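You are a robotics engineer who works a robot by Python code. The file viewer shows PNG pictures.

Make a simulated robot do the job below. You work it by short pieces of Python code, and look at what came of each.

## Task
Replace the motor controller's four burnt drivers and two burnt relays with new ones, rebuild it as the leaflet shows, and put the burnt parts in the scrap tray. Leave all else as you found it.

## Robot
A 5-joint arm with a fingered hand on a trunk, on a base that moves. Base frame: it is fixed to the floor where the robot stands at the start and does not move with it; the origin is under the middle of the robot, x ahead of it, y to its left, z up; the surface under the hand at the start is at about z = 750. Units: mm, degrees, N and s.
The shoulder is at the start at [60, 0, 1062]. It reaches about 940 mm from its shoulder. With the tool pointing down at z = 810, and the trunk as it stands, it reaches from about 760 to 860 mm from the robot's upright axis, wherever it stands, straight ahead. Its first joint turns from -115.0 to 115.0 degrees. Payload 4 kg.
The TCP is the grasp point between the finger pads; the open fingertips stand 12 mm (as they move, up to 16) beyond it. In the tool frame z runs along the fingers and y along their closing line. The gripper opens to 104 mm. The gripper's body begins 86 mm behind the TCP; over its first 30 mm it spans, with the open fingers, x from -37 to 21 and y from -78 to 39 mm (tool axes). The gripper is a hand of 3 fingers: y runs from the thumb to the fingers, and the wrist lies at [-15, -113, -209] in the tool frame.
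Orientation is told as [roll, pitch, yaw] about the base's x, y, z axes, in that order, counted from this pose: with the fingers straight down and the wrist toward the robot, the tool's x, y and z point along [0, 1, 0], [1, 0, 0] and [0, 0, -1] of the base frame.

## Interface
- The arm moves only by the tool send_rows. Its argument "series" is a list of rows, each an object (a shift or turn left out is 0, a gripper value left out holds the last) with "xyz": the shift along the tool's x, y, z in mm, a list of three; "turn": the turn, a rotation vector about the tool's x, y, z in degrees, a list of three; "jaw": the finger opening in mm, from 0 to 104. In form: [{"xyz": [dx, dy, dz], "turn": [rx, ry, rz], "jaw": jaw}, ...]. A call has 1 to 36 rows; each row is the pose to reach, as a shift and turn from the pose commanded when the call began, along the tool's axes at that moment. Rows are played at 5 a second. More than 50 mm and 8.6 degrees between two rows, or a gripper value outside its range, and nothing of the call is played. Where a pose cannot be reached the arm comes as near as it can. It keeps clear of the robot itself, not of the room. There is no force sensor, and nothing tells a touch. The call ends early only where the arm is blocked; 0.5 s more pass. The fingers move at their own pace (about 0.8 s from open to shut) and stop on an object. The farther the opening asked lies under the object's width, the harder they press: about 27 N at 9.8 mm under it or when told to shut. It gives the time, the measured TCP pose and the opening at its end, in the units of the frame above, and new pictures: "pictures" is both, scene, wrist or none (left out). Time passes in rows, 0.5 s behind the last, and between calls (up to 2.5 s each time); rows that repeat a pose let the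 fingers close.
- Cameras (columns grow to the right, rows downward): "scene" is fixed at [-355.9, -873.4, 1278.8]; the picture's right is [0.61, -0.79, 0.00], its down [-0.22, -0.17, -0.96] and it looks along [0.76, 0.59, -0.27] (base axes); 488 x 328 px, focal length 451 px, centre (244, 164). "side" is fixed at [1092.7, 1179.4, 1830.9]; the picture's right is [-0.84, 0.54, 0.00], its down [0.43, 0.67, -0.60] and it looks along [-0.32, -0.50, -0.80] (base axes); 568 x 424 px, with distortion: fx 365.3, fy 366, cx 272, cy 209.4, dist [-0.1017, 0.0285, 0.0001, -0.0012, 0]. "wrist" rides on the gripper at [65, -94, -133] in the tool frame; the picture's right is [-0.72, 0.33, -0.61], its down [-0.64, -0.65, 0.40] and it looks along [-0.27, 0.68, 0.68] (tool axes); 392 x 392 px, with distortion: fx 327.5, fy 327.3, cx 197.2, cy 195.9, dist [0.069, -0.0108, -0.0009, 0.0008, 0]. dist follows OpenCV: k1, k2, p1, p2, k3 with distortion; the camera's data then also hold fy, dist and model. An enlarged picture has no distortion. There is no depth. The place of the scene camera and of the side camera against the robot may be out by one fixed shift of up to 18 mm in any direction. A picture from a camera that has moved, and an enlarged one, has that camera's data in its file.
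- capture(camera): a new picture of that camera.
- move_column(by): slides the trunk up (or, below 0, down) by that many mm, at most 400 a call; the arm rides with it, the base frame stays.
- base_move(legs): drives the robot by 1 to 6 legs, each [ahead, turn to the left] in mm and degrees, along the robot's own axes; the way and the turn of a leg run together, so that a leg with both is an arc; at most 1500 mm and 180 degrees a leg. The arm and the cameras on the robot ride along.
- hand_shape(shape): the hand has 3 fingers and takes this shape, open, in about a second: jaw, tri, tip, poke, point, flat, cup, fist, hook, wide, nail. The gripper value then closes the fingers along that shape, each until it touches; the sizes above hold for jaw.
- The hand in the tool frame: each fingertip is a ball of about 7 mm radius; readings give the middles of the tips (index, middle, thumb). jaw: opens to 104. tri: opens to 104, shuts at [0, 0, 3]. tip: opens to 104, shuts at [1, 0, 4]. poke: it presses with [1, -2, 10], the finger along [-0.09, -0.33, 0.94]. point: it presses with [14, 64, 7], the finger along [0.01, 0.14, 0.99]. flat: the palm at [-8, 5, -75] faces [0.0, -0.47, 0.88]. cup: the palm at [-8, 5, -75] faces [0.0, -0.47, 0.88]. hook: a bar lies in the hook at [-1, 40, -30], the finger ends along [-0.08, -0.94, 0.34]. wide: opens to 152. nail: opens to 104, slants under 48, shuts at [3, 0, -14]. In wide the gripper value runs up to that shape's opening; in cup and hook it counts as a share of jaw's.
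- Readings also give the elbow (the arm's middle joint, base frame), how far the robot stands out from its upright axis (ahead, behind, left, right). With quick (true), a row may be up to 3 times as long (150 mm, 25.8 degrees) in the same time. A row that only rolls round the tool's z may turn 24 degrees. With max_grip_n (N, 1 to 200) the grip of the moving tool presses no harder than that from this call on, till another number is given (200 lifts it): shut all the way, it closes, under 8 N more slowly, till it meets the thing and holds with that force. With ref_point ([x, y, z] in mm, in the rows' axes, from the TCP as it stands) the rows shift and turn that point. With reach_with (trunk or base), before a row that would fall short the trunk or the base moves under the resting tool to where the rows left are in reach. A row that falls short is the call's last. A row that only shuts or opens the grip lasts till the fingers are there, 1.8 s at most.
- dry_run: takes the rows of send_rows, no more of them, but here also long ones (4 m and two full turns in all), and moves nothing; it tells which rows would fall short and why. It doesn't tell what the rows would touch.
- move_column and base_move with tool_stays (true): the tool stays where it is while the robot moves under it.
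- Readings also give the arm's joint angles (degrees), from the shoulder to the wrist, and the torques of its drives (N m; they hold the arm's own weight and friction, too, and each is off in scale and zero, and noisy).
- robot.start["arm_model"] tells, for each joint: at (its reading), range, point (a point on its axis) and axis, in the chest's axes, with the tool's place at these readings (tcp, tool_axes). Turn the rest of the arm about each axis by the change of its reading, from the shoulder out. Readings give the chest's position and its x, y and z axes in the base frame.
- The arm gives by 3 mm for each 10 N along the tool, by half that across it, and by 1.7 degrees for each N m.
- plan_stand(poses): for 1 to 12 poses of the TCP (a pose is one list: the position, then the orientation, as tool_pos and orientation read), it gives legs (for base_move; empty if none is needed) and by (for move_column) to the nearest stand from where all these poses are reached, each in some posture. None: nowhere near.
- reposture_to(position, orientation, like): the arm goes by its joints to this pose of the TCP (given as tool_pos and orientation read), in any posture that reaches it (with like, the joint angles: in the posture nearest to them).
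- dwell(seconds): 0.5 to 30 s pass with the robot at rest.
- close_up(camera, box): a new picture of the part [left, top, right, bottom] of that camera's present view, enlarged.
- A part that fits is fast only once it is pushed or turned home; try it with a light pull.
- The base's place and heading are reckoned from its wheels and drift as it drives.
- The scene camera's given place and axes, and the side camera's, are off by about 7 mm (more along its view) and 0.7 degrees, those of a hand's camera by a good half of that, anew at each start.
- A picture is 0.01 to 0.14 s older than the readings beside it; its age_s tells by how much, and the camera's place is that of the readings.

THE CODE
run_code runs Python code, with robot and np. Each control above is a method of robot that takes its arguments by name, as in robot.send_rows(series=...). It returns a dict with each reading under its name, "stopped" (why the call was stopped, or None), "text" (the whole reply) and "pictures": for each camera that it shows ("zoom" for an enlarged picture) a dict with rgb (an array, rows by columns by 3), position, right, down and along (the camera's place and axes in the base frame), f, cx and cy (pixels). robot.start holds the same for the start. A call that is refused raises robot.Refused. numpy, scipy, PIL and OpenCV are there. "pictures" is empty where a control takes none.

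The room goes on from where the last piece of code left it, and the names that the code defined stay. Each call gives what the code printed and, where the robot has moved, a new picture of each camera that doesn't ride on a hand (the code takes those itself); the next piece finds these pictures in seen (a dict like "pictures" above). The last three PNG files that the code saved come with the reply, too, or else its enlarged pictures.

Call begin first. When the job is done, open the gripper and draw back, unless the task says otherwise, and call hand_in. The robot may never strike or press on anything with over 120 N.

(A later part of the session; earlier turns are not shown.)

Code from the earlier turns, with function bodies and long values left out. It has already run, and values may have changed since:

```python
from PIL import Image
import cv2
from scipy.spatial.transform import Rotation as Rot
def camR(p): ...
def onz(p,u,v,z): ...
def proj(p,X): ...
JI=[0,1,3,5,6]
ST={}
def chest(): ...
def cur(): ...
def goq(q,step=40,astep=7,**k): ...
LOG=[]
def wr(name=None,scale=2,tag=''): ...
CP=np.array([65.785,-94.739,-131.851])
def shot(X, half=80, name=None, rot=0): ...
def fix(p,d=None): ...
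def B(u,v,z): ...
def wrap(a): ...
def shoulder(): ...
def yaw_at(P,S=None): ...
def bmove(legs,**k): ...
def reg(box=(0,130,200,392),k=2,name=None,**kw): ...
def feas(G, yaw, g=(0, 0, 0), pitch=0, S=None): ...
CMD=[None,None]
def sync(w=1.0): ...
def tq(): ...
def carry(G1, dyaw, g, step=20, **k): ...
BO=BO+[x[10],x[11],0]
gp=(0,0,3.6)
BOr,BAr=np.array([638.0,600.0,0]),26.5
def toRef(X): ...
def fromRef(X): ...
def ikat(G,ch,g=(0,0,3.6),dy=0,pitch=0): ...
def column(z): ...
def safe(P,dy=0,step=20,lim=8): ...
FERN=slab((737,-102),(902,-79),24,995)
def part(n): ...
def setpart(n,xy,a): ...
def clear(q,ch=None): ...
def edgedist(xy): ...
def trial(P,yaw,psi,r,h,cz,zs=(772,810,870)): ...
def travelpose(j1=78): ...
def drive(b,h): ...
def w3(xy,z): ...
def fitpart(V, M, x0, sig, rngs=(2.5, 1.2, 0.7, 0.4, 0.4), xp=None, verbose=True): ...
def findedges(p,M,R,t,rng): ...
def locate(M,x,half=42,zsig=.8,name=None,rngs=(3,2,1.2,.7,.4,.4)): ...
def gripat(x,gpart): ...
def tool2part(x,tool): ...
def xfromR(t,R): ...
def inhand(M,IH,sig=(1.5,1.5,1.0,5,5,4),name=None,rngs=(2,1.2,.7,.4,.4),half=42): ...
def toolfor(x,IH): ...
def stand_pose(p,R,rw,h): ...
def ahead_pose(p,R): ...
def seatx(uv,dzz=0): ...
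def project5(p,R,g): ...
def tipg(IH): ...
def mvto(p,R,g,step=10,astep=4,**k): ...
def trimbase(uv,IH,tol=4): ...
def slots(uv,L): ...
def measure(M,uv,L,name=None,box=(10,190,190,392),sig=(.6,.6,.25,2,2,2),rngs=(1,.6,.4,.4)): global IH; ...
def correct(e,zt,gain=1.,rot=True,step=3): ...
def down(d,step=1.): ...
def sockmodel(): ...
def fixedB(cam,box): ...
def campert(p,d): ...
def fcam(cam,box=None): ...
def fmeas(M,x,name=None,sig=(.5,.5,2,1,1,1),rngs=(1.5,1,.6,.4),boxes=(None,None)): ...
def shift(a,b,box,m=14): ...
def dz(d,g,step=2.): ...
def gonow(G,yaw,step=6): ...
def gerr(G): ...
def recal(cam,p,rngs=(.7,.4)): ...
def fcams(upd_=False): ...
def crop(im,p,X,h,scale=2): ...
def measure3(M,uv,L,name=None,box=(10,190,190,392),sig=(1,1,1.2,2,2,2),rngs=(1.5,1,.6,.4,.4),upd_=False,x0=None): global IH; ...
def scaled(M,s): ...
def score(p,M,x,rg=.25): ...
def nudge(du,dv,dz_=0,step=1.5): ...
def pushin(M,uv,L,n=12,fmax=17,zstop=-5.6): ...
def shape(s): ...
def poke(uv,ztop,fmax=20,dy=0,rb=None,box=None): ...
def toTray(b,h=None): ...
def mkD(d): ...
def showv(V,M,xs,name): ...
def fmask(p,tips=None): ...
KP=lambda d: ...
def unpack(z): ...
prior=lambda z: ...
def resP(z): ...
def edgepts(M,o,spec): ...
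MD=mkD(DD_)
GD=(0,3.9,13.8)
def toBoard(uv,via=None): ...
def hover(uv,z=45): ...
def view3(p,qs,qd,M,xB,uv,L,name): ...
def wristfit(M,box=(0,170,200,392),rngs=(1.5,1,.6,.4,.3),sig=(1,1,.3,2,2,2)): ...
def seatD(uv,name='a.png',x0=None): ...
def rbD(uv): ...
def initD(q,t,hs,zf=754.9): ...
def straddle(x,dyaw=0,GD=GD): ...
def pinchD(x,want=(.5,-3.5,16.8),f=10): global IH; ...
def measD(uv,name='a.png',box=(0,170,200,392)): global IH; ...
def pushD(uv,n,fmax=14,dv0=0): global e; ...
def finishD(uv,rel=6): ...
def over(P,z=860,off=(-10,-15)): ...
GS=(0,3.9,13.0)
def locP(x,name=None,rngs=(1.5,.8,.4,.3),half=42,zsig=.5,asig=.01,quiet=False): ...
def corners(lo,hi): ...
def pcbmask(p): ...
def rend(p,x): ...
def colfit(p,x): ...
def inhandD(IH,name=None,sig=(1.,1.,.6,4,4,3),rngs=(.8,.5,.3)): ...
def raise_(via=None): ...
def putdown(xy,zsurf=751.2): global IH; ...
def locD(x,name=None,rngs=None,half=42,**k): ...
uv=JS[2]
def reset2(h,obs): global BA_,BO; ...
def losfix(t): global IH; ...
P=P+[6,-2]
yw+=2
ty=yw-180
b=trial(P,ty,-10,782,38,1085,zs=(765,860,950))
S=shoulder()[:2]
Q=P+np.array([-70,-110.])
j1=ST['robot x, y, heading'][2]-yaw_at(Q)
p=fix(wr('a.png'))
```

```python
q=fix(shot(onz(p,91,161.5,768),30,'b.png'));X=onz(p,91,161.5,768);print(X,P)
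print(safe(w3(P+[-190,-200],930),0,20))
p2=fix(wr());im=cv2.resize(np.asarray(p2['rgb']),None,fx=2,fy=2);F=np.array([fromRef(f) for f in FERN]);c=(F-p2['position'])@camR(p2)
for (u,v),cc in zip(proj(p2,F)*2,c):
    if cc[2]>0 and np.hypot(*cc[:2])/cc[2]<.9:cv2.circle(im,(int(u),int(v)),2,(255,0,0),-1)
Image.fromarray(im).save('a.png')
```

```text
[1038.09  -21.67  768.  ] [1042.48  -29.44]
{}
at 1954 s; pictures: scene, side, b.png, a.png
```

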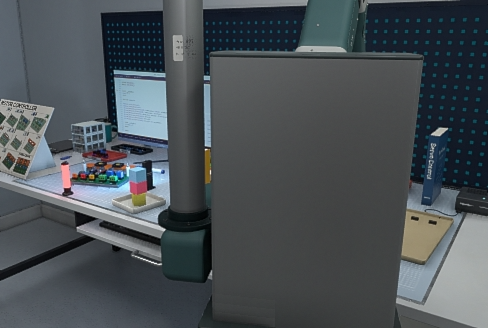

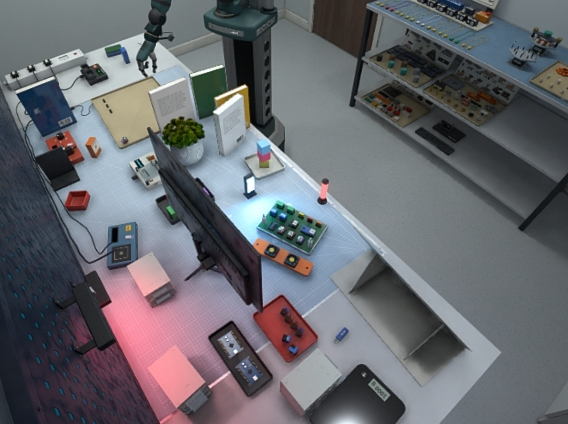

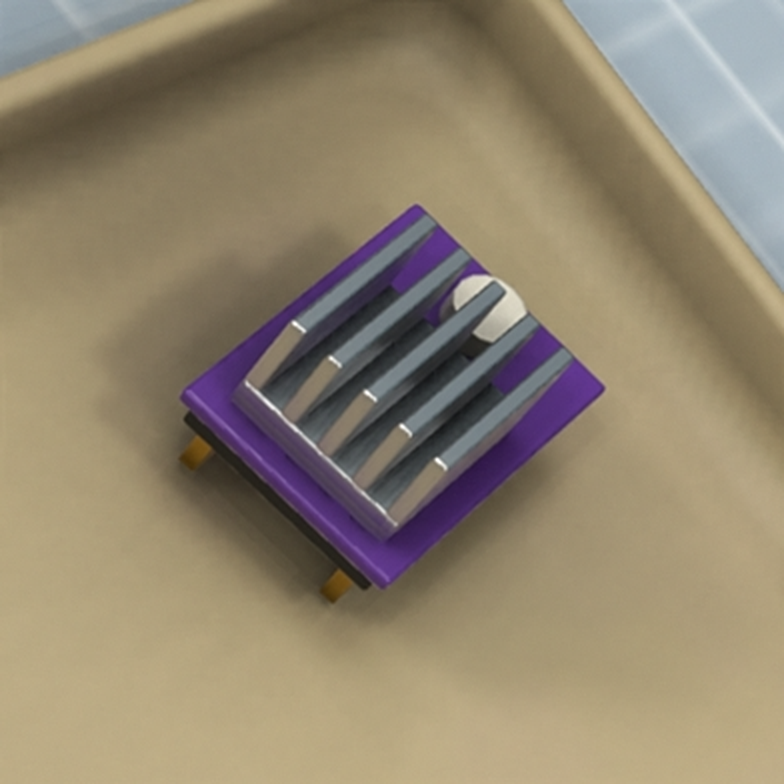

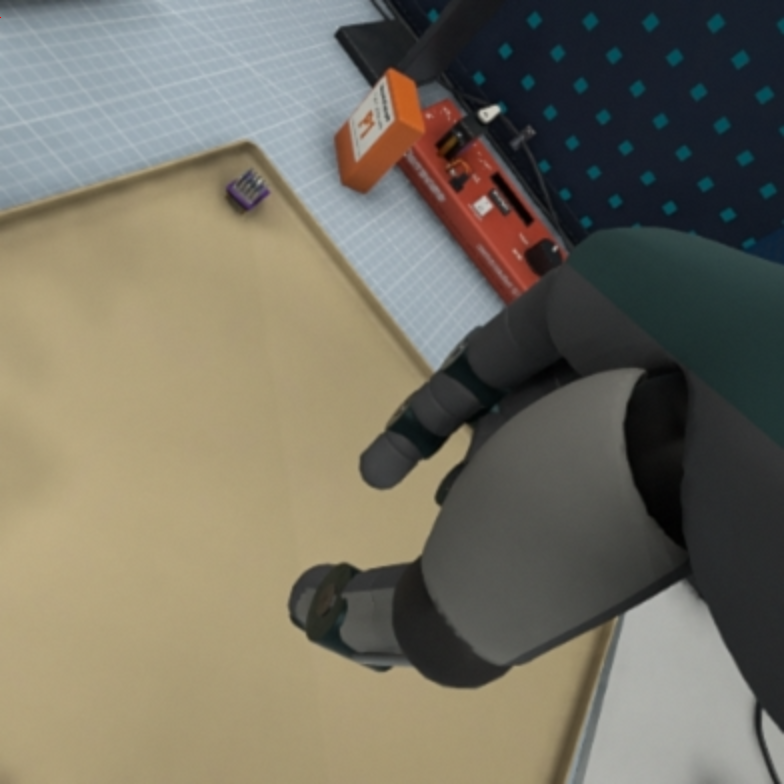

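```python
old=[l for l in LOG if 'tool' in l and np.linalg.norm(l['tool'][0]-[809.8,-282.9,902.7])<1 and l.get('dist') is not None];o=fix(old[0])
c1=onz(o,105,106,751);c0=onz(o,0,108,751);pp=onz(o,217,145,768);t1=onz(o,221,126,764);t0_=onz(o,0,133,764)
print('book corner',c1,'along',c0,'P2',pp,'tray corner',t1,t0_)
t1n=onz(p2,124,70.5,764);t0n=onz(p2,0,106,764);print(t1n,t0n)
da=np.degrees(np.arctan2(*(t1n-t0n)[1::-1])-np.arctan2(*(t1-t0_)[1::-1]));print('turn',da)
Rz=Rot.from_euler('z',da,degrees=True).as_matrix();cn=t1n+Rz@(c1-t1);c0n=t1n+Rz@(c0-t1);print('book corner now',cn,c0n,'model',F[np.argmax(F[:,0])])
x=initD(q,(490,308),(435,343));print(x);x,iou=colfit(q,x);print(x,iou)
x=fitpart([q],MD,x,[1,1,.5,.01,.01,2],rngs=(.6,.4,.3));ty=x[5]-180 if x[5]>0 else x[5]+180;print('tool yaw',ty,'psi',ty-yaw_at(x),'r',np.linalg.norm(x[:2]-shoulder()[:2]))
G=gripat(x,GD);p_,R_,ph=feas(G,ty,gp);cam=p_+R_@CP;print('lean',ph,'camera',cam,'to corner',np.linalg.norm(cam[:2]-cn[:2]))
for cz in(1130,1085,1050):
    ch=(np.r_[chest()[0][:2],cz],chest()[1]);qq,ee=ikat(G,ch,gp,ty-yaw_at(G));print(cz,qq[JI],ee,clear(qq,ch))
```

```text
book corner [898.94 -72.83 751.  ] along [790.11 -91.43 751.  ] P2 [1048.64 -127.87  768.  ] tray corner [1080.1   -91.65  764.  ] [ 781.44 -125.78  764.  ]
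[1064.69   17.1   764.  ] [887.06 -24.   764.  ]
turn 6.51074388053236
book corner now [882.56  15.26 751.  ] [776.55 -15.56 751.  ] model [887.26  13.34 754.  ]
[1040.94  -20.67  760.9     0.      0.   -154.48]
[1041.19  -20.4   760.9     0.      0.   -155.26] 0.7601339221000671
fit [1040.86  -20.61  760.83   -0.     -0.   -155.22] n 217 inl 206 sd [0.27 0.16 0.4  0.01 0.01 0.18]
tool yaw 24.77766165412592 psi -10.043672863811665 r 786.7761016480869
lean 7.279908669492029 camera [934.74 -19.37 917.83] to corner 62.62697597972818
1130 [ 4.86 82.67 38.61 21.09 11.99] 0.0016037416818974997 {'fern': 22, 'orange': 66}
1085 [ 4.86 76.16 44.01 22.2  11.99] 0.001520888160204802 {'fern': 22, 'orange': 66}
1050 [ 4.86 71.89 46.55 23.94 11.99] 0.001456444686666671 {'fern': 22, 'orange': 66}
at 1954 s; pictures: none, as the robot has not moved
```

```python
column(1085);print(safe(w3(P+[-60,-90],850),-10,15))
x[5]=wrap(x[5])+360 if x[5]<0 else x[5]
GB=(0,3.9,14.2);x,G=straddle(x,-180,GB);print(tool2part(x,cur())[0],clear(np.array(ST['joint angles'])))
```

```text
{}
{'fern': 22}
  locD [1041.73  -19.18  760.66   -0.     -0.    204.77] iou 0.79 refined by [-0.23  0.11 -0.18  0.08] score 0.44
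  locD [1042.06  -19.99  760.84   -0.     -0.    204.65] iou 0.80 refined by [-0.3   0.23  0.19 -0.15] score 0.50
[ 0.32 -0.34  0.11]
  locD [1040.89  -19.52  760.92   -0.     -0.    204.71] iou 0.76 refined by [-0.04  0.35  0.08 -0.08] score 0.53
left to go [ 0.04  0.43 -0.71] [[-0.3, 20.6, 4.1], [-9.2, -4.3, -46.4], [-0.3, -21.6, 2.7]] [-22.94  -6.88  -0.6 ] [7.4, 0.0, 24.6]
[-1.54  4.11 18.43] {'fern': 22, 'orange': 64}
at 1963 s; pictures: scene, side, a.png, b.png
```

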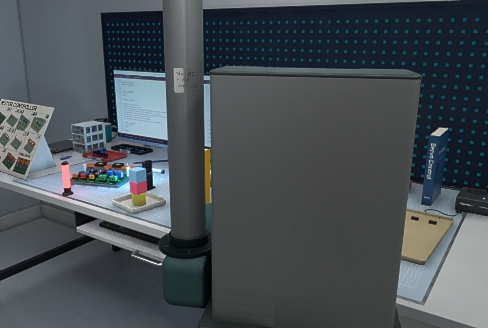

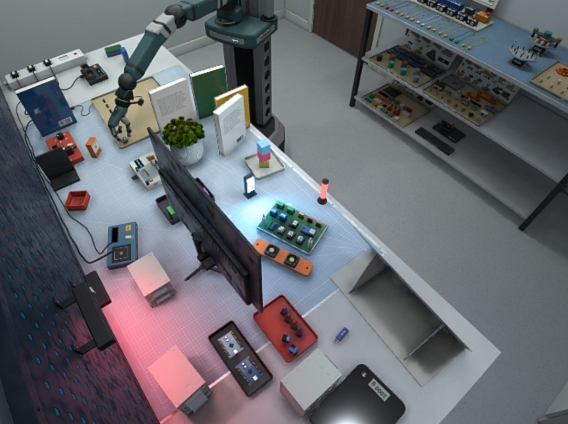

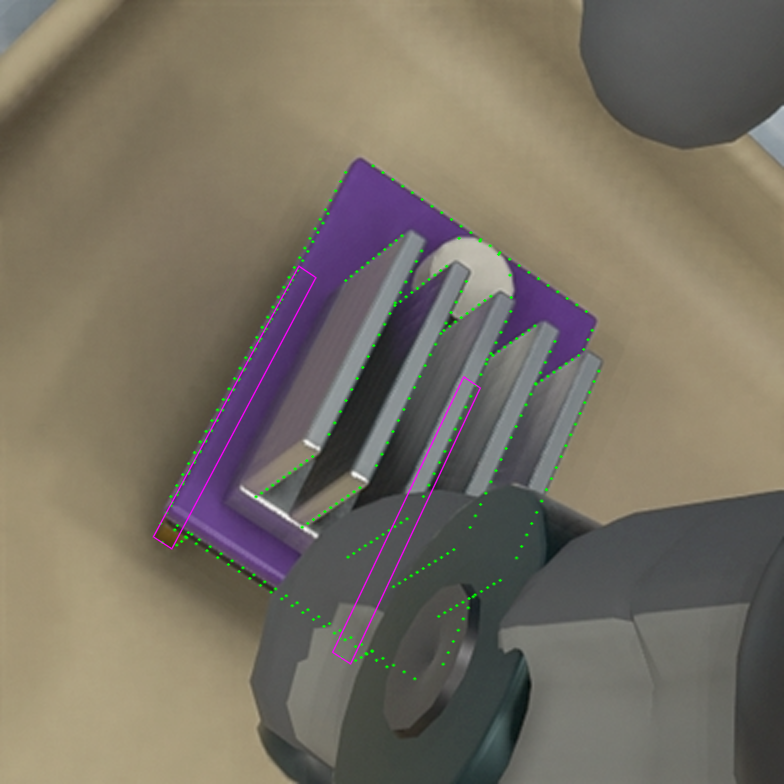

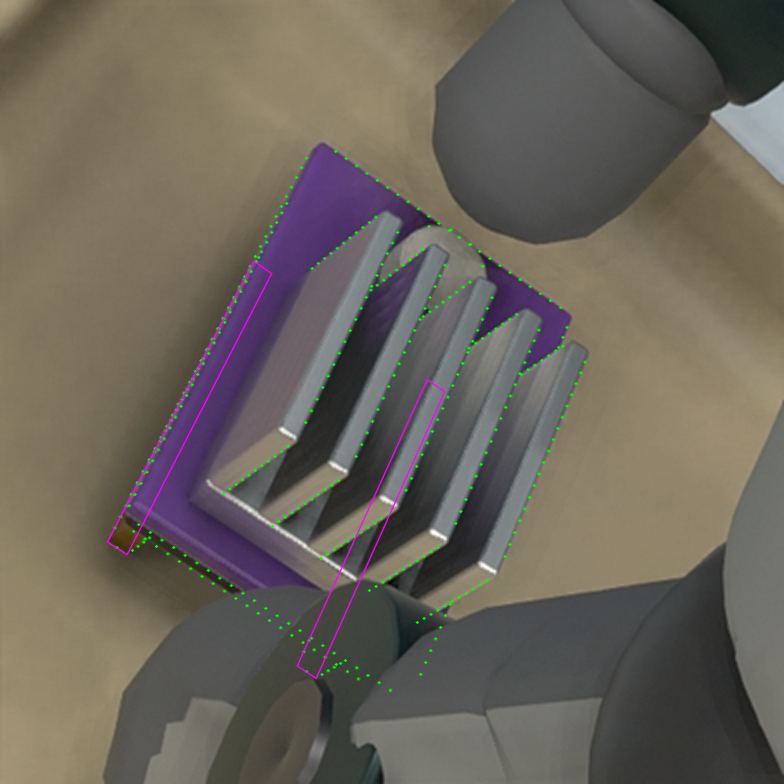

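```python
pinchD(x,(-1.4,3.8,17.3))
```

```text
locD [1042.8   -20.93  761.02   -0.     -0.    204.79] iou 0.76 refined by [-0.11  0.33  0.1   0.06] score 0.54
[-0.69  3.91 17.64] [-22.86  -7.13  -0.58]
14.2 [[0.9, 11.8, 3.7], [-9.4, -2.5, -55.6], [-0.1, -13.5, 3.4]] [-23.03  -7.04  -0.58]
  x [1043.02  -20.55  761.01   -0.19    0.13 -152.14] iou 0.78 score 0.26 | in hand [-0.48  4.37 17.68] w 14.2
  x [1042.41  -18.71  768.64    0.52    0.12 -153.42] iou 0.82 score 0.25 | in hand [-0.34  4.64 17.67] w 14.6
at 1966 s; pictures: scene, side, a.png, b.png
```

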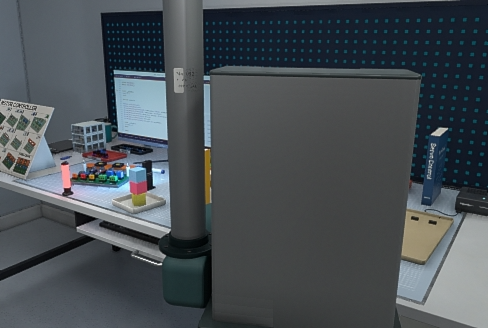

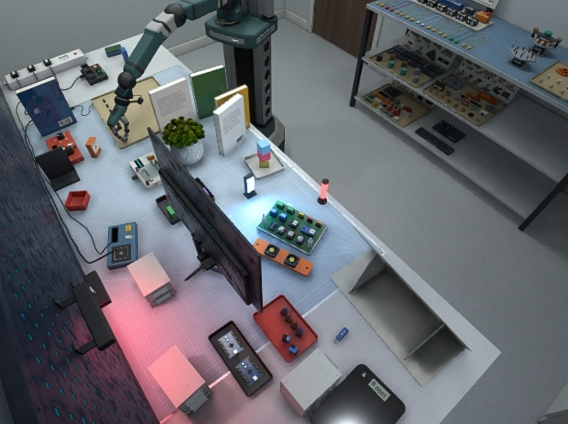

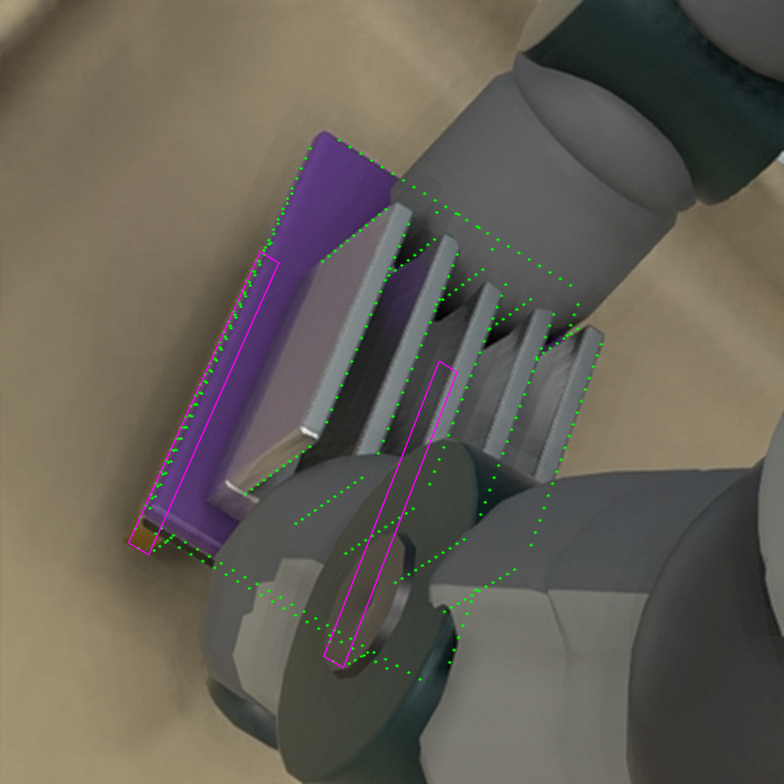

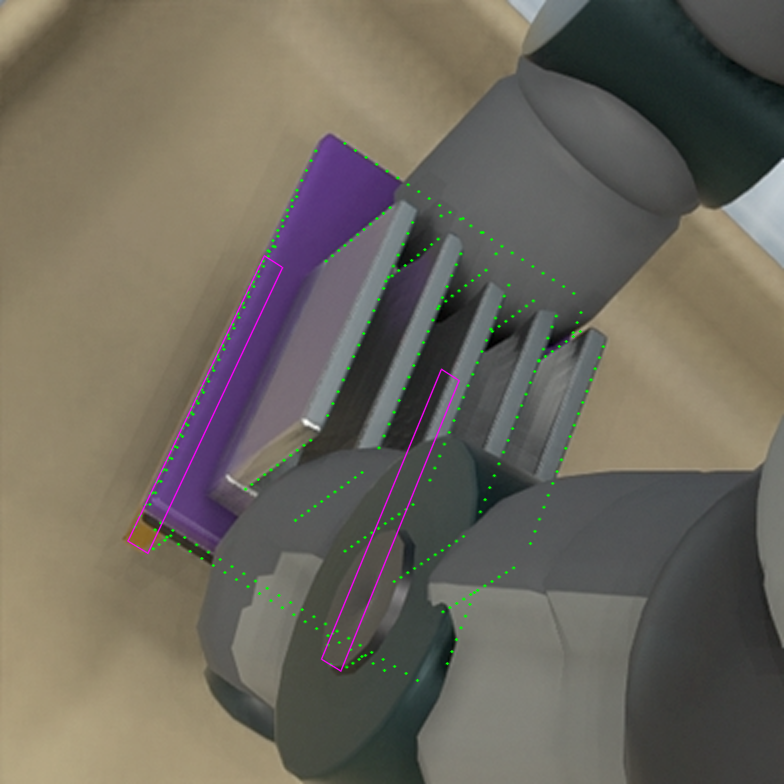

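```python
mvto(CMD[0]+[0,0,35],CMD[1],gp,8);print(safe(w3(P+[-20,-130],850),-10,15))
raise_(via=P+[-120,-260]);
A,_=part('A');b=trial(A,-52,-10,700,58,1130,zs=(770,860,1050))
travelpose(20);bmove([[-60,0]]);sync();drive(b,58)
over(A,860,(0,0));p=fix(wr('a.png'));print(proj(p,w3(A,751))*2,ST['orientation'])
```

```text
{'fern': 37}
{}
{}
base [197.5  21.2] 58 edge 290
    770 [100.6   66.84  73.66   1.91  11.8 ] 0.0 {}
    860 [100.6   55.69  78.65   8.06  11.8 ] 0.0 {}
    1050 [100.6   38.93  75.27  28.21  11.8 ] 0.0 {}
legs [[0.0, 61.17855576982171], [589.9244369787408, 0.0], [0.0, -42.57855576982172]]
base [219.9, 34.5, 56.9] wanted [197.5  21.2] 58
j1 100.83567433100745 [ 647.  -276.7 1113.6]
{}
{}
[[191.44 598.86]] [0.1, 0.1, -44.1]
at 1996 s; pictures: scene, side, a.png
```

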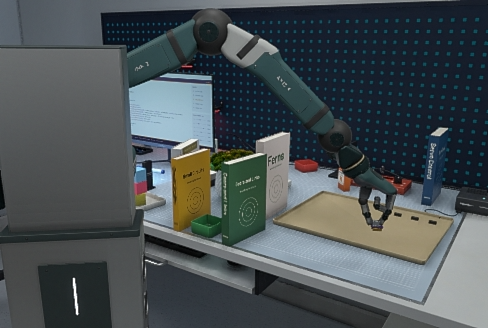

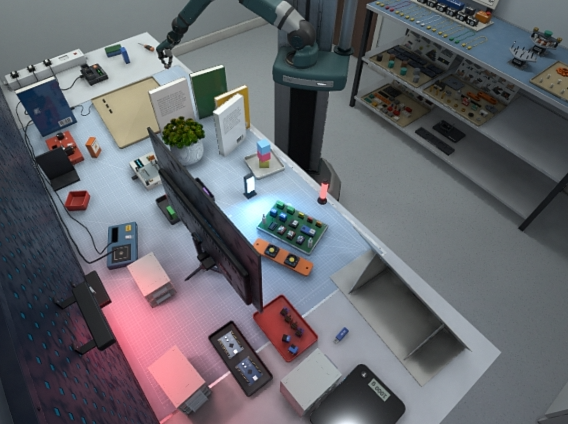

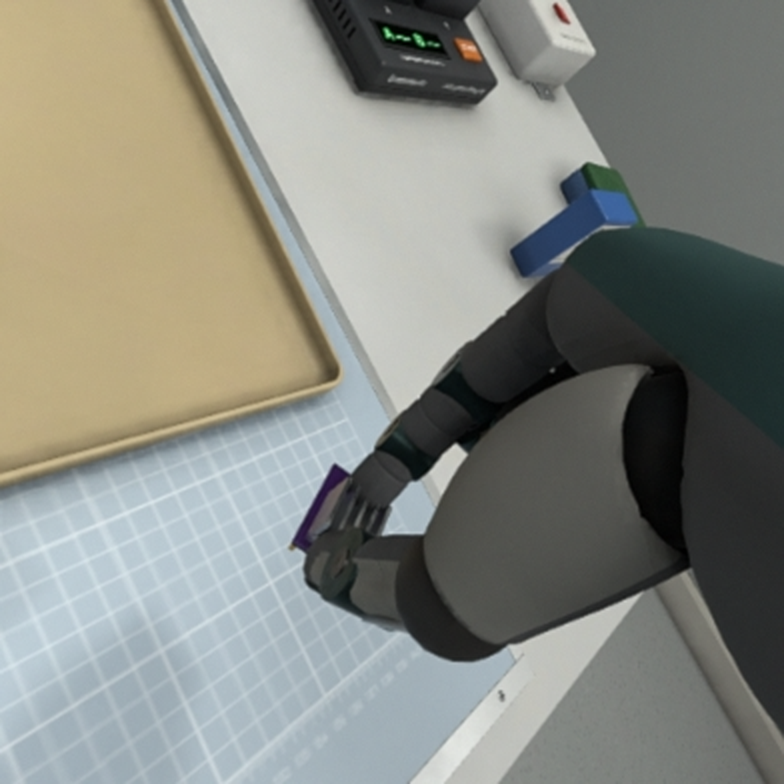

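```python
print(safe(w3(A,840),-10,15));sync()
xP=putdown(A,750.5)
```

```text
{}
  x [ 763.75 -387.58  825.76    0.35   -0.4   125.84] iou 0.84 score 0.25 | in hand [-0.32  4.94 17.74] w 14.2
  x [ 758.25 -384.83  781.6     0.3    -0.29  126.05] iou 0.84 score 0.28 | in hand [-0.34  4.99 17.8 ] w 14.2
  dT 0.14 tip z 754.7 [0.42 0.4  0.72]
  dT -0.01 tip z 752.8 [ 2.22 -1.7  -0.18]
  dT 0.04 tip z 750.9 [ 1.02 -0.8  -1.08]
  dT 0.20 tip z 750.4 [-0.88 -0.1  -0.58]
  dT 0.86 tip z 749.4 [ 1.02 -0.3  -0.58]
  dT 1.13 tip z 749.1 [ 1.02 -0.4   0.12]
  dT 2.46 tip z 748.9 [ 1.22 -0.19  0.92]
  x [ 759.6  -386.01  754.9    -0.76   -0.03  126.64] iou 0.80 score 0.31 | in hand [-0.82  5.89 17.76] w 13.3
  locD [ 758.79 -386.83  755.07   -0.      0.    126.24] iou 0.70 refined by [0.02 0.3  0.17 0.24] score 0.53
at 2008 s; pictures: scene, side, a.png, b.png
```

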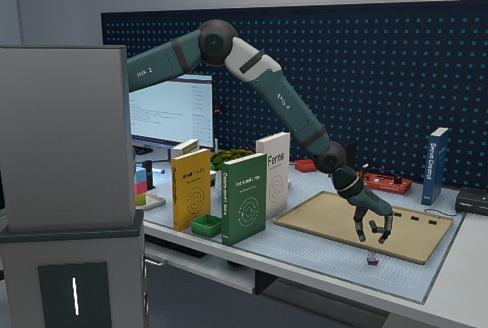

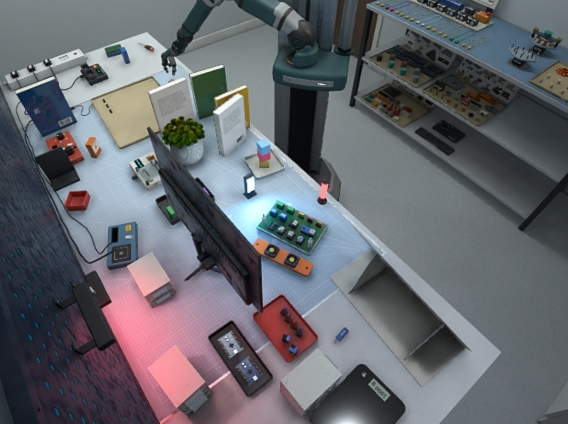

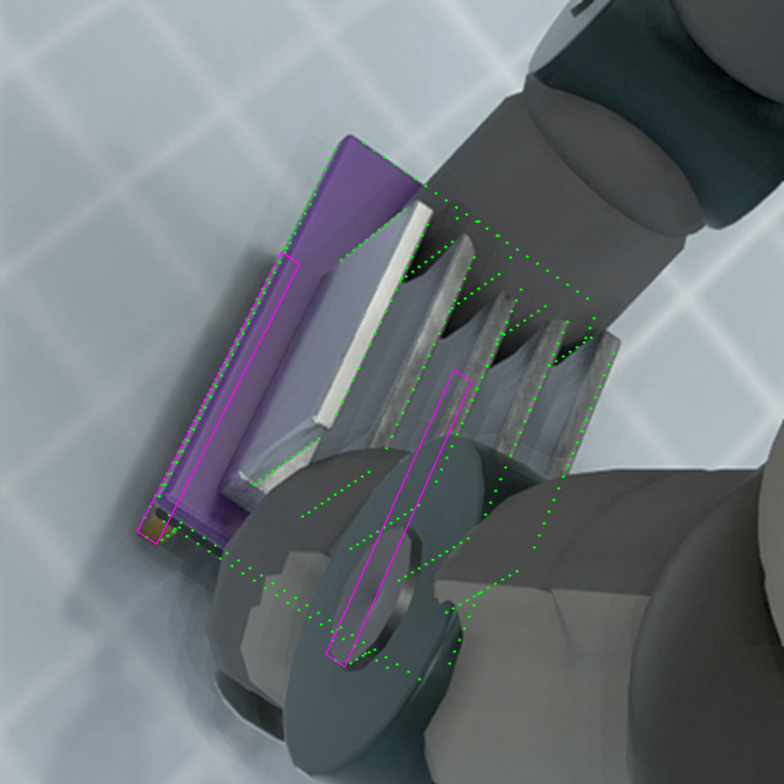

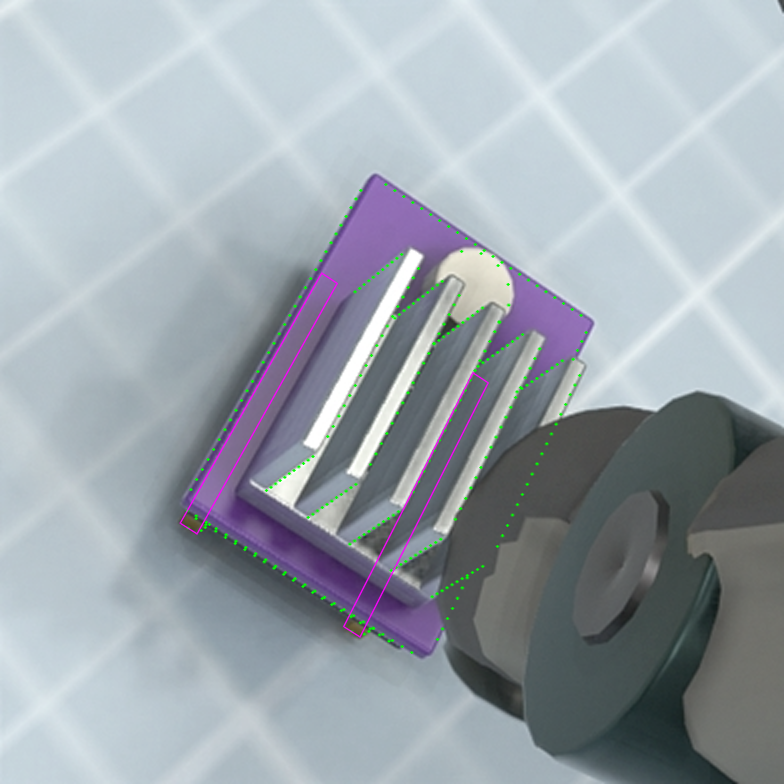

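```python
setpart('P2',xP[:2],xP[5]);raise_(via=xP[:2]+[-60,60]);travelpose(78)
P,yw=part('P2');b=trial(P,yw-90,0,610,100,1130,zs=(770,860,1050));x0_,y0_b,_=ST['robot x, y, heading']
print([round(edgedist(np.array([x0_,y0_b])*(1-t)+b*t)) for t in(0,.5,.7,.8,1)])
drive(b,None);over(P);q=fix(shot(w3(P,762),50,'b.png'))
```

```text
{}
{}
base [ 286.12 -818.68] 100 edge 446
    770 [ 63.76  56.99  96.52 -10.51  -0.  ] 0.0 {}
    860 [ 63.76  44.79 100.86  -2.65  -0.  ] 0.0 {}
    1050 [63.76 25.01 97.48 20.51 -0.  ] 0.0 {}
[265, 355, 391, 409, 446]
legs [[0.0, 37.53797309829653], [-855.7471316072983, 0.0]]
base [276.2, -831.8, 94.5] wanted [ 286.12 -818.68] None
j1 57.45706953564197 [ 687.4 -442.7 1115. ]
{}
{}
at 2028 s; pictures: scene, side, b.png
```

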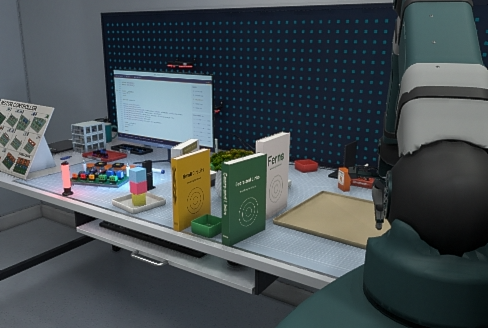

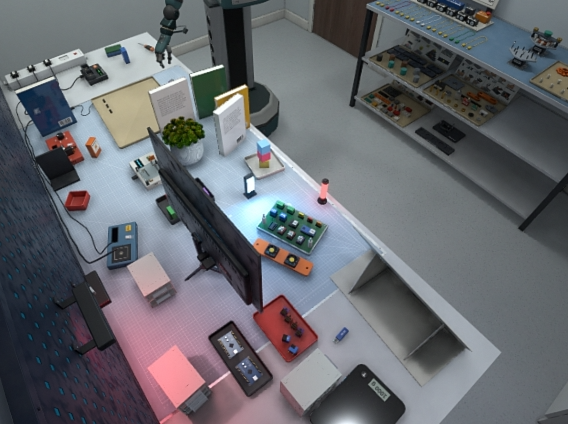

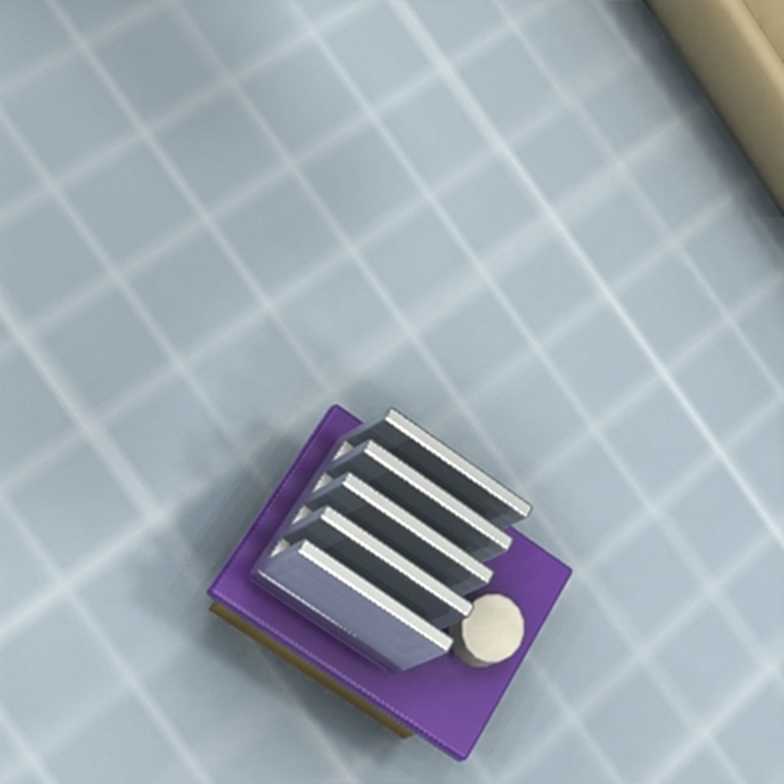

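```python
x=initD(q,(494,627),(419,526),750.7);print(x);x,_=locD(x,half=40);x,_=locD(x,half=40);print('psi',x[5]-90-yaw_at(x))
x,G=straddle(x,-90,GS);print(tool2part(x,cur())[0])
```

```text
[ 754.35 -403.03  756.7     0.      0.    126.05]
  locD [ 754.19 -402.92  756.67   -0.     -0.    125.79] iou 0.85 refined by [-0.29 -0.02 -0.03  0.11] score 0.52
  locD [ 754.29 -402.9   756.65   -0.     -0.    125.54] iou 0.85 refined by [-0.19 -0.02 -0.02 -0.05] score 0.41
psi -0.5233606169603675
{}
  locD [ 754.35 -401.89  756.81   -0.     -0.    125.63] iou 0.80 refined by [-0.53  0.15  0.16 -0.34] score 0.52
  locD [ 754.1  -402.62  756.96   -0.     -0.    125.96] iou 0.82 refined by [-0.55  0.08  0.15 -0.15] score 0.40
[ 0.73  0.32 -0.74]
  locD [ 755.45 -402.7   756.92   -0.     -0.    126.06] iou 0.88 refined by [-0.44  0.23 -0.04 -0.14] score 0.38
left to go [ 0.57  0.03 -0.38] [[0.3, 20.9, 3.8], [-8.9, -3.6, -47.8], [-0.5, -21.6, 3.2]] [-19.05  -4.6   -0.59] [0.5, 0.1, 35.8]
[-4.33  0.52 16.95]
at 2033 s; pictures: scene, side, a.png, b.png
```

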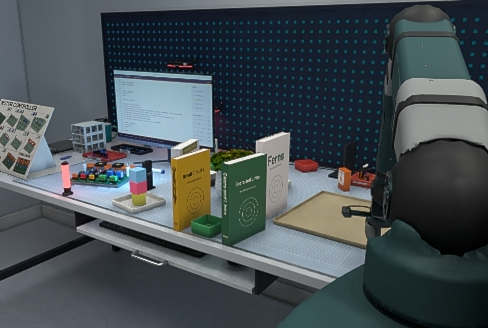

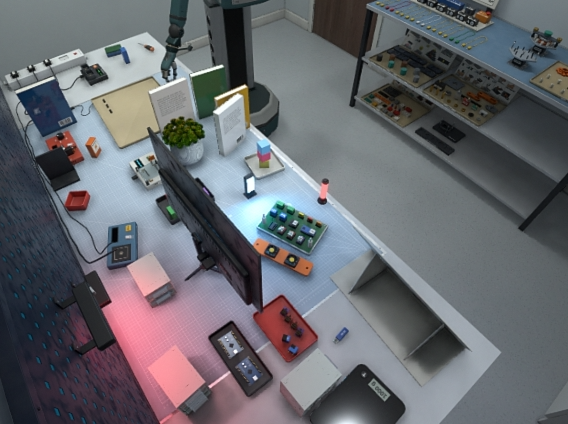

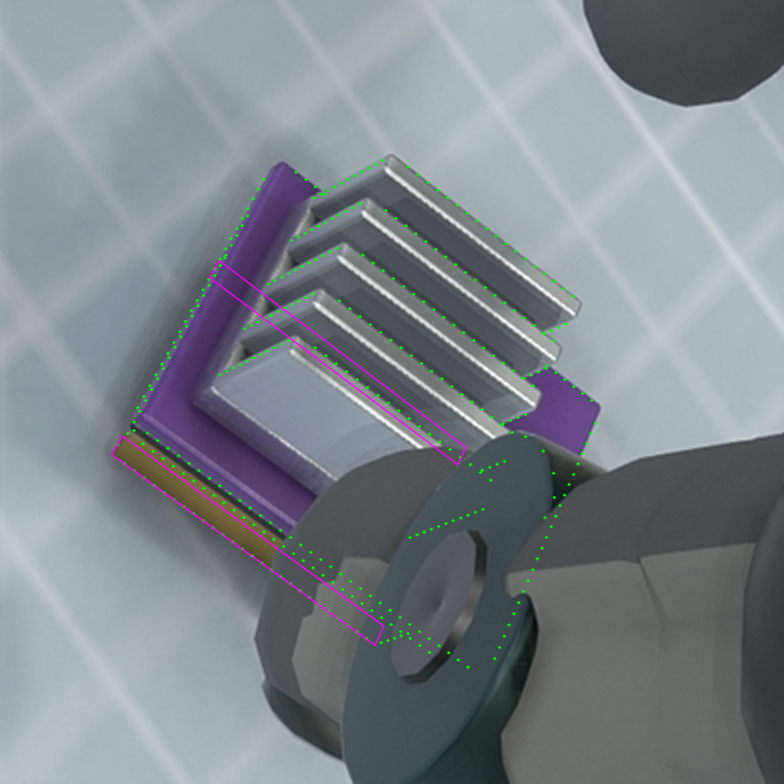

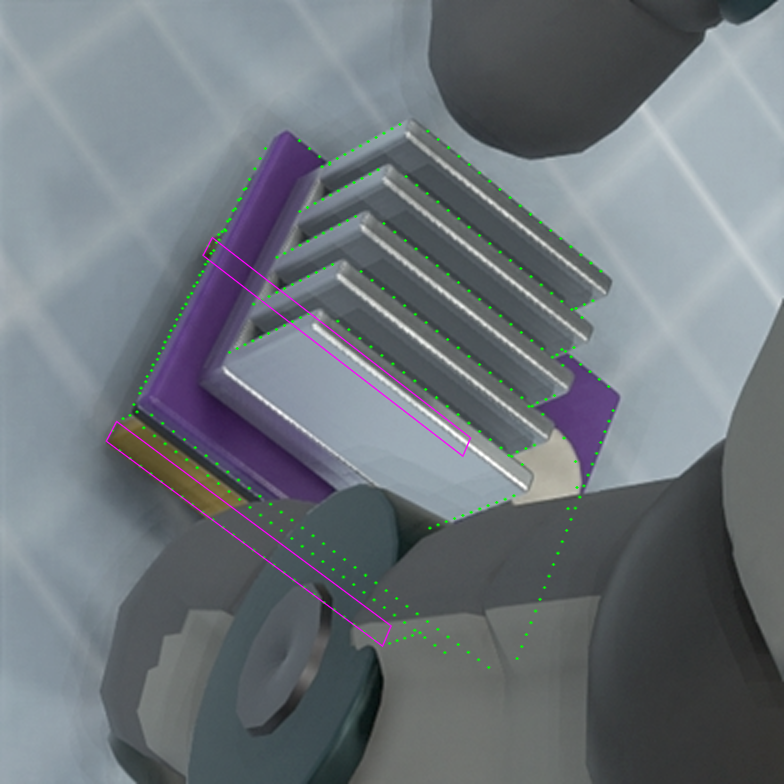

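```python
pinchD(x,(-3.0,.2,16.3))
BO[:2]+=x[:2]-P;A=x[:2].copy()
if ST['gripper_width']>6:
    raise_();travelpose(70);b=trial(A,-39,0,700,58,1130,zs=(770,860,1050));drive(b,58)
    over(A,860,(0,0));p=fix(wr('a.png'));print(proj(p,w3(A,751))*2,ST['orientation'])
```

```text
locD [ 754.45 -402.52  756.75   -0.     -0.    126.  ] iou 0.90 refined by [-0.43  0.22 -0.17 -0.16] score 0.41
[-3.06 -0.21 16.33] [-18.51  -4.75  -0.47]
9.5 [[1.5, 11.6, 4.0], [-8.9, -2.3, -56.5], [-0.4, -12.8, 3.1]] [-19.1   -4.41  -0.55]
  x [ 755.06 -402.56  756.61   -0.49    0.44  127.32] iou 0.89 score 0.32 | in hand [-3.18  0.21 16.46] w 9.5
  x [ 755.89 -403.24  764.47   -0.43    0.4   127.31] iou 0.92 score 0.31 | in hand [-3.17  0.25 16.51] w 9.5
{}
{}
base [170.15 -24.79] 58 edge 322
    770 [97.   67.12 72.23  3.65 -0.  ] 0.0 {}
    860 [97.   56.09 77.12  9.79 -0.  ] 0.0 {}
    1050 [97.   39.71 73.33 29.96 -0.  ] 0.0 {}
legs [[0.0, 2.9815786283361376], [813.7334270703169, 0.0], [0.0, -39.48157862833614]]
base [169.0, -13.5, 59.9] wanted [170.15 -24.79] 58
j1 99.79356684600629 [ 619.4 -288.  1112.5]
{}
{}
[[185.36 601.53]] [0.0, -0.1, -40.1]
at 2057 s; pictures: scene, side, b.png, a.png
```

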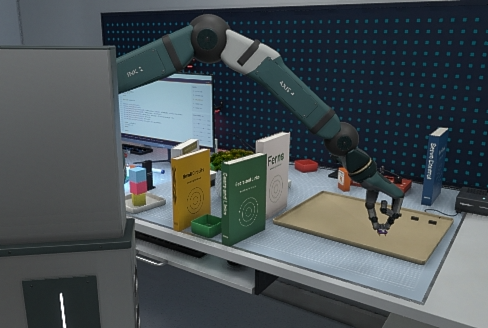

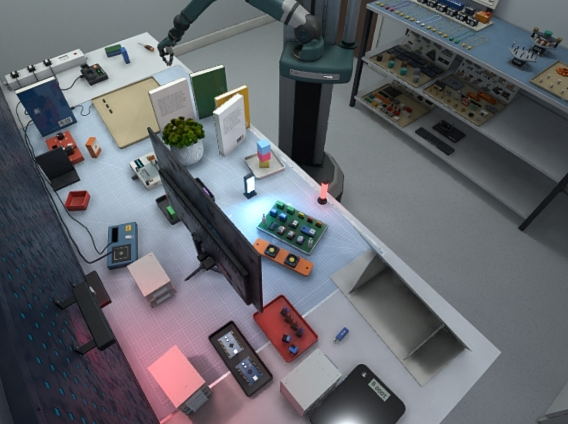

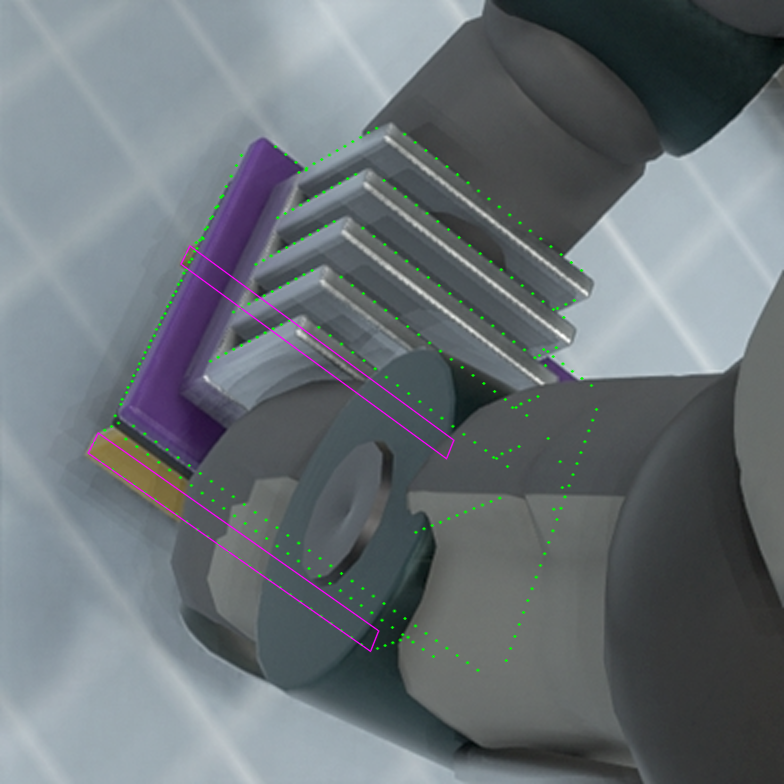

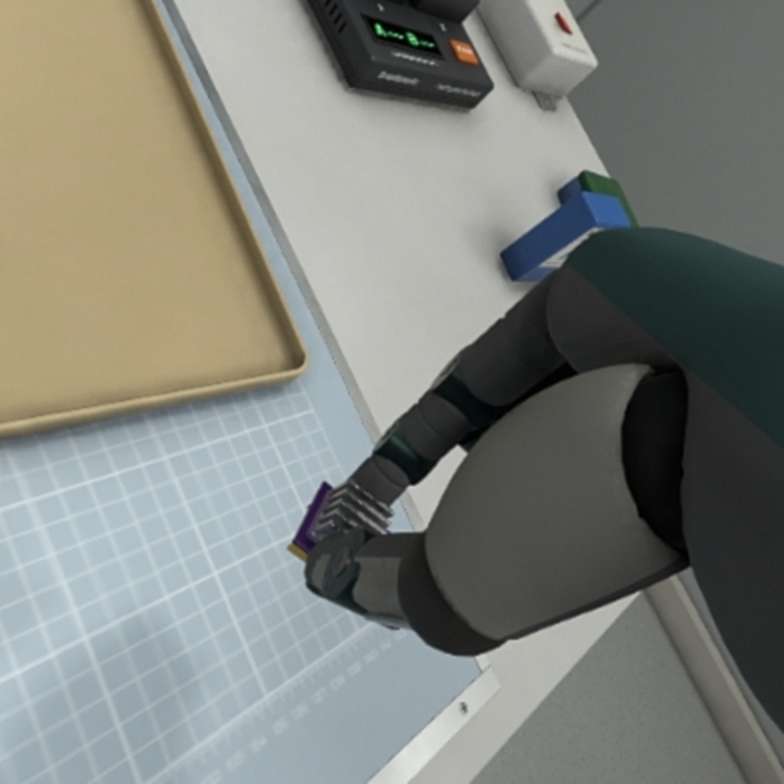

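```python
xP=putdown(A+[8,10],750.5)
setpart('P2',xP[:2],xP[5]);raise_(via=xP[:2]+[-60,60]);travelpose(78)
P,yw=part('P2');b=trial(P,yw,0,625,100,1130,zs=(770,860,1050));x0_,y0_b,_=ST['robot x, y, heading']
print([round(edgedist(np.array([x0_,y0_b])*(1-t)+b*t)) for t in(0,.5,.7,.8,1)])
drive(b,None);over(P);q=fix(shot(w3(P,762),55,'b.png'))
```

```text
x [ 753.39 -405.82  846.24   -0.57    0.05   51.08] iou 0.87 score 0.33 | in hand [-3.05  0.57 16.56] w 9.8
  x [ 765.1  -391.87  779.95    0.22    0.64   51.15] iou 0.90 score 0.34 | in hand [-3.01  0.43 16.51] w 9.8
  dT 0.40 tip z 754.2 [-0.99 -0.65  0.14]
  dT 0.84 tip z 754.3 [-0.79 -0.75  1.24]
  dT 0.38 tip z 752.4 [-1.09 -1.55  0.34]
  dT 0.47 tip z 751.6 [-0.99 -1.35  0.54]
  dT 0.81 tip z 751.6 [-0.89 -1.45  1.54]
  dT 0.00 tip z 750.3 [-0.29 -1.95  1.24]
  dT 1.45 tip z 750.1 [-0.19 -2.05  2.04]
  x [ 765.01 -394.47  756.09   -1.11   -0.52   50.59] iou 0.91 score 0.28 | in hand [-3.27  0.84 16.47] w 9.0
  locD [ 763.55 -391.9   756.08   -0.     -0.     50.31] iou 0.83 refined by [ 0.04  0.56 -0.01  0.29] score 0.67
{}
{}
base [ 386.48 -941.6 ] 100 edge 377
    770 [49.69 58.4  92.93 -8.33 -0.  ] 0.0 {}
    860 [49.69 46.46 97.29 -0.75 -0.  ] 0.0 {}
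    1050 [49.69 27.29 93.89 21.81 -0.  ] 0.0 {}
[319, 348, 360, 365, 377]
legs [[0.0, 43.18771687127804], [-953.2439868599463, 0.0]]
base [395.1, -980.5, 103.2] wanted [ 386.48 -941.6 ] None
j1 50.664414328616125 [ 691.3 -490.3 1115.8]
{}
{}
at 2091 s; pictures: scene, side, a.png, b.png
```

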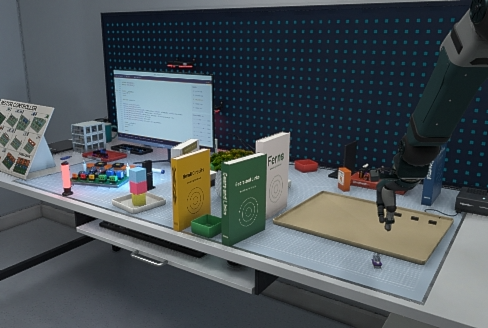

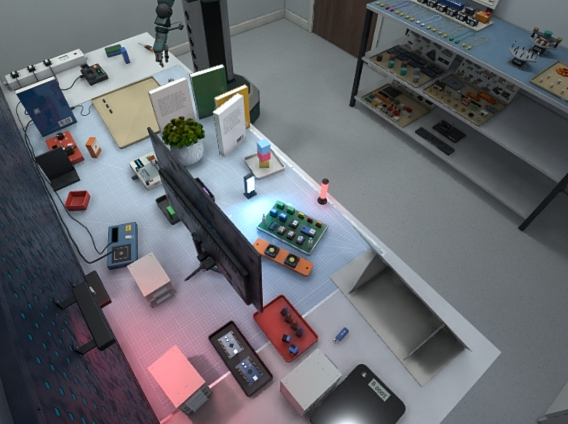

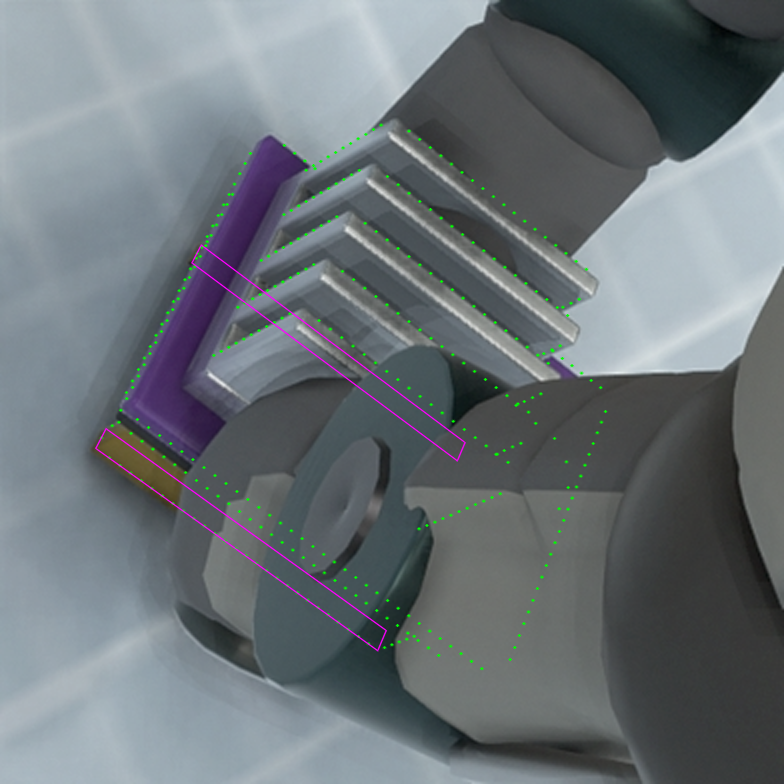

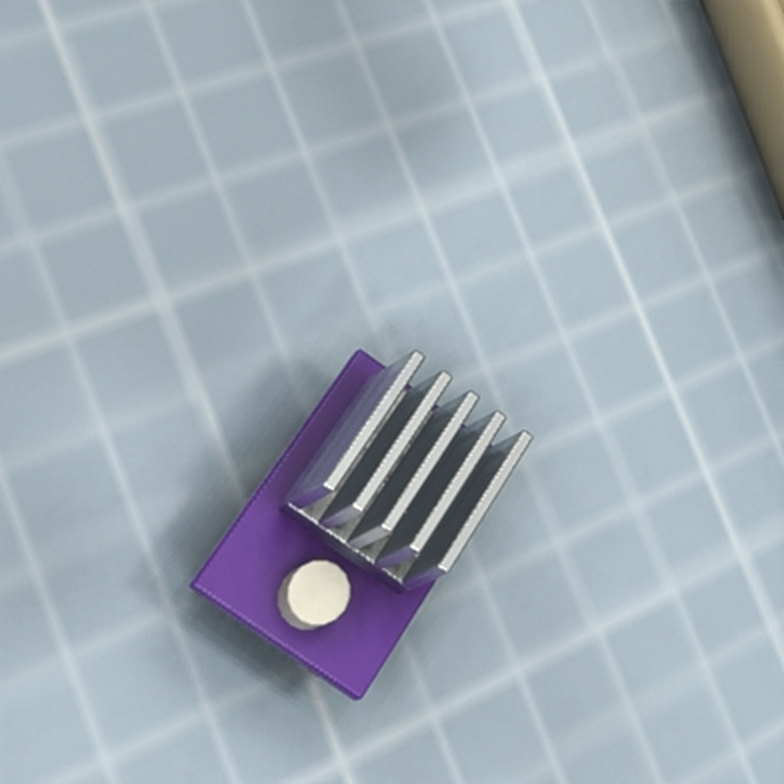

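```python
x=initD(q,(319,591),(430,460),750.7);print(x);x,_=locD(x,half=40);x,_=locD(x,half=40);print('psi',x[5]-yaw_at(x))
x,G=straddle(x);t=tool2part(x,cur())[0];print(t)
if np.abs(t-[.5,-3.5,17.5]).max()<2.5: pinchD(x,(.5,-3.5,16.9))
```

```text
[ 759.87 -404.01  756.7     0.      0.     50.51]
  locD [ 760.05 -403.88  756.38    0.     -0.     50.77] iou 0.89 refined by [-0.09  0.04 -0.32  0.53] score 0.66
  locD [ 760.11 -403.85  756.18    0.     -0.     50.78] iou 0.89 refined by [-0.13  0.02 -0.2   0.54] score 0.70
psi -1.474043152821615
{}
  locD [ 759.42 -404.68  756.31    0.     -0.     50.54] iou 0.87 refined by [-0.35 -0.03  0.13  0.34] score 0.66
  locD [ 759.89 -404.09  756.43    0.     -0.     50.62] iou 0.85 refined by [-0.48 -0.    0.12  0.22] score 0.49
[ 0.42 -0.13  0.13]
  locD [ 759.85 -404.83  756.47    0.     -0.     50.59] iou 0.87 refined by [-0.4   0.01  0.04  0.37] score 0.45
left to go [-0.32  0.33 -0.93] [[-0.1, 20.2, 3.9], [-9.8, -4.1, -47.0], [0.0, -21.7, 2.3]] [-20.1   -4.83  -0.59] [1.2, -0.1, 50.4]
[ 0.14 -3.87 18.33]
  locD [ 758.18 -403.98  756.31    0.     -0.     50.49] iou 0.87 refined by [-0.32  0.04 -0.16  0.26] score 0.39
[ 0.73 -2.96 16.71] [-20.19  -4.89  -0.58]
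11.1 [[-0.2, 11.5, 3.8], [-8.1, -3.9, -56.3], [0.0, -13.0, 2.5]] [-19.94  -4.99  -0.54]
  x [ 758.11 -404.49  756.53    0.51   -1.09   51.71] iou 0.80 score 0.38 | in hand [ 0.4  -3.46 16.58] w 11.1
  x [ 760.86 -404.45  764.31    0.53   -0.9    51.11] iou 0.81 score 0.36 | in hand [ 0.61 -3.46 16.61] w 11.1
at 2099 s; pictures: scene, side, a.png, b.png
```

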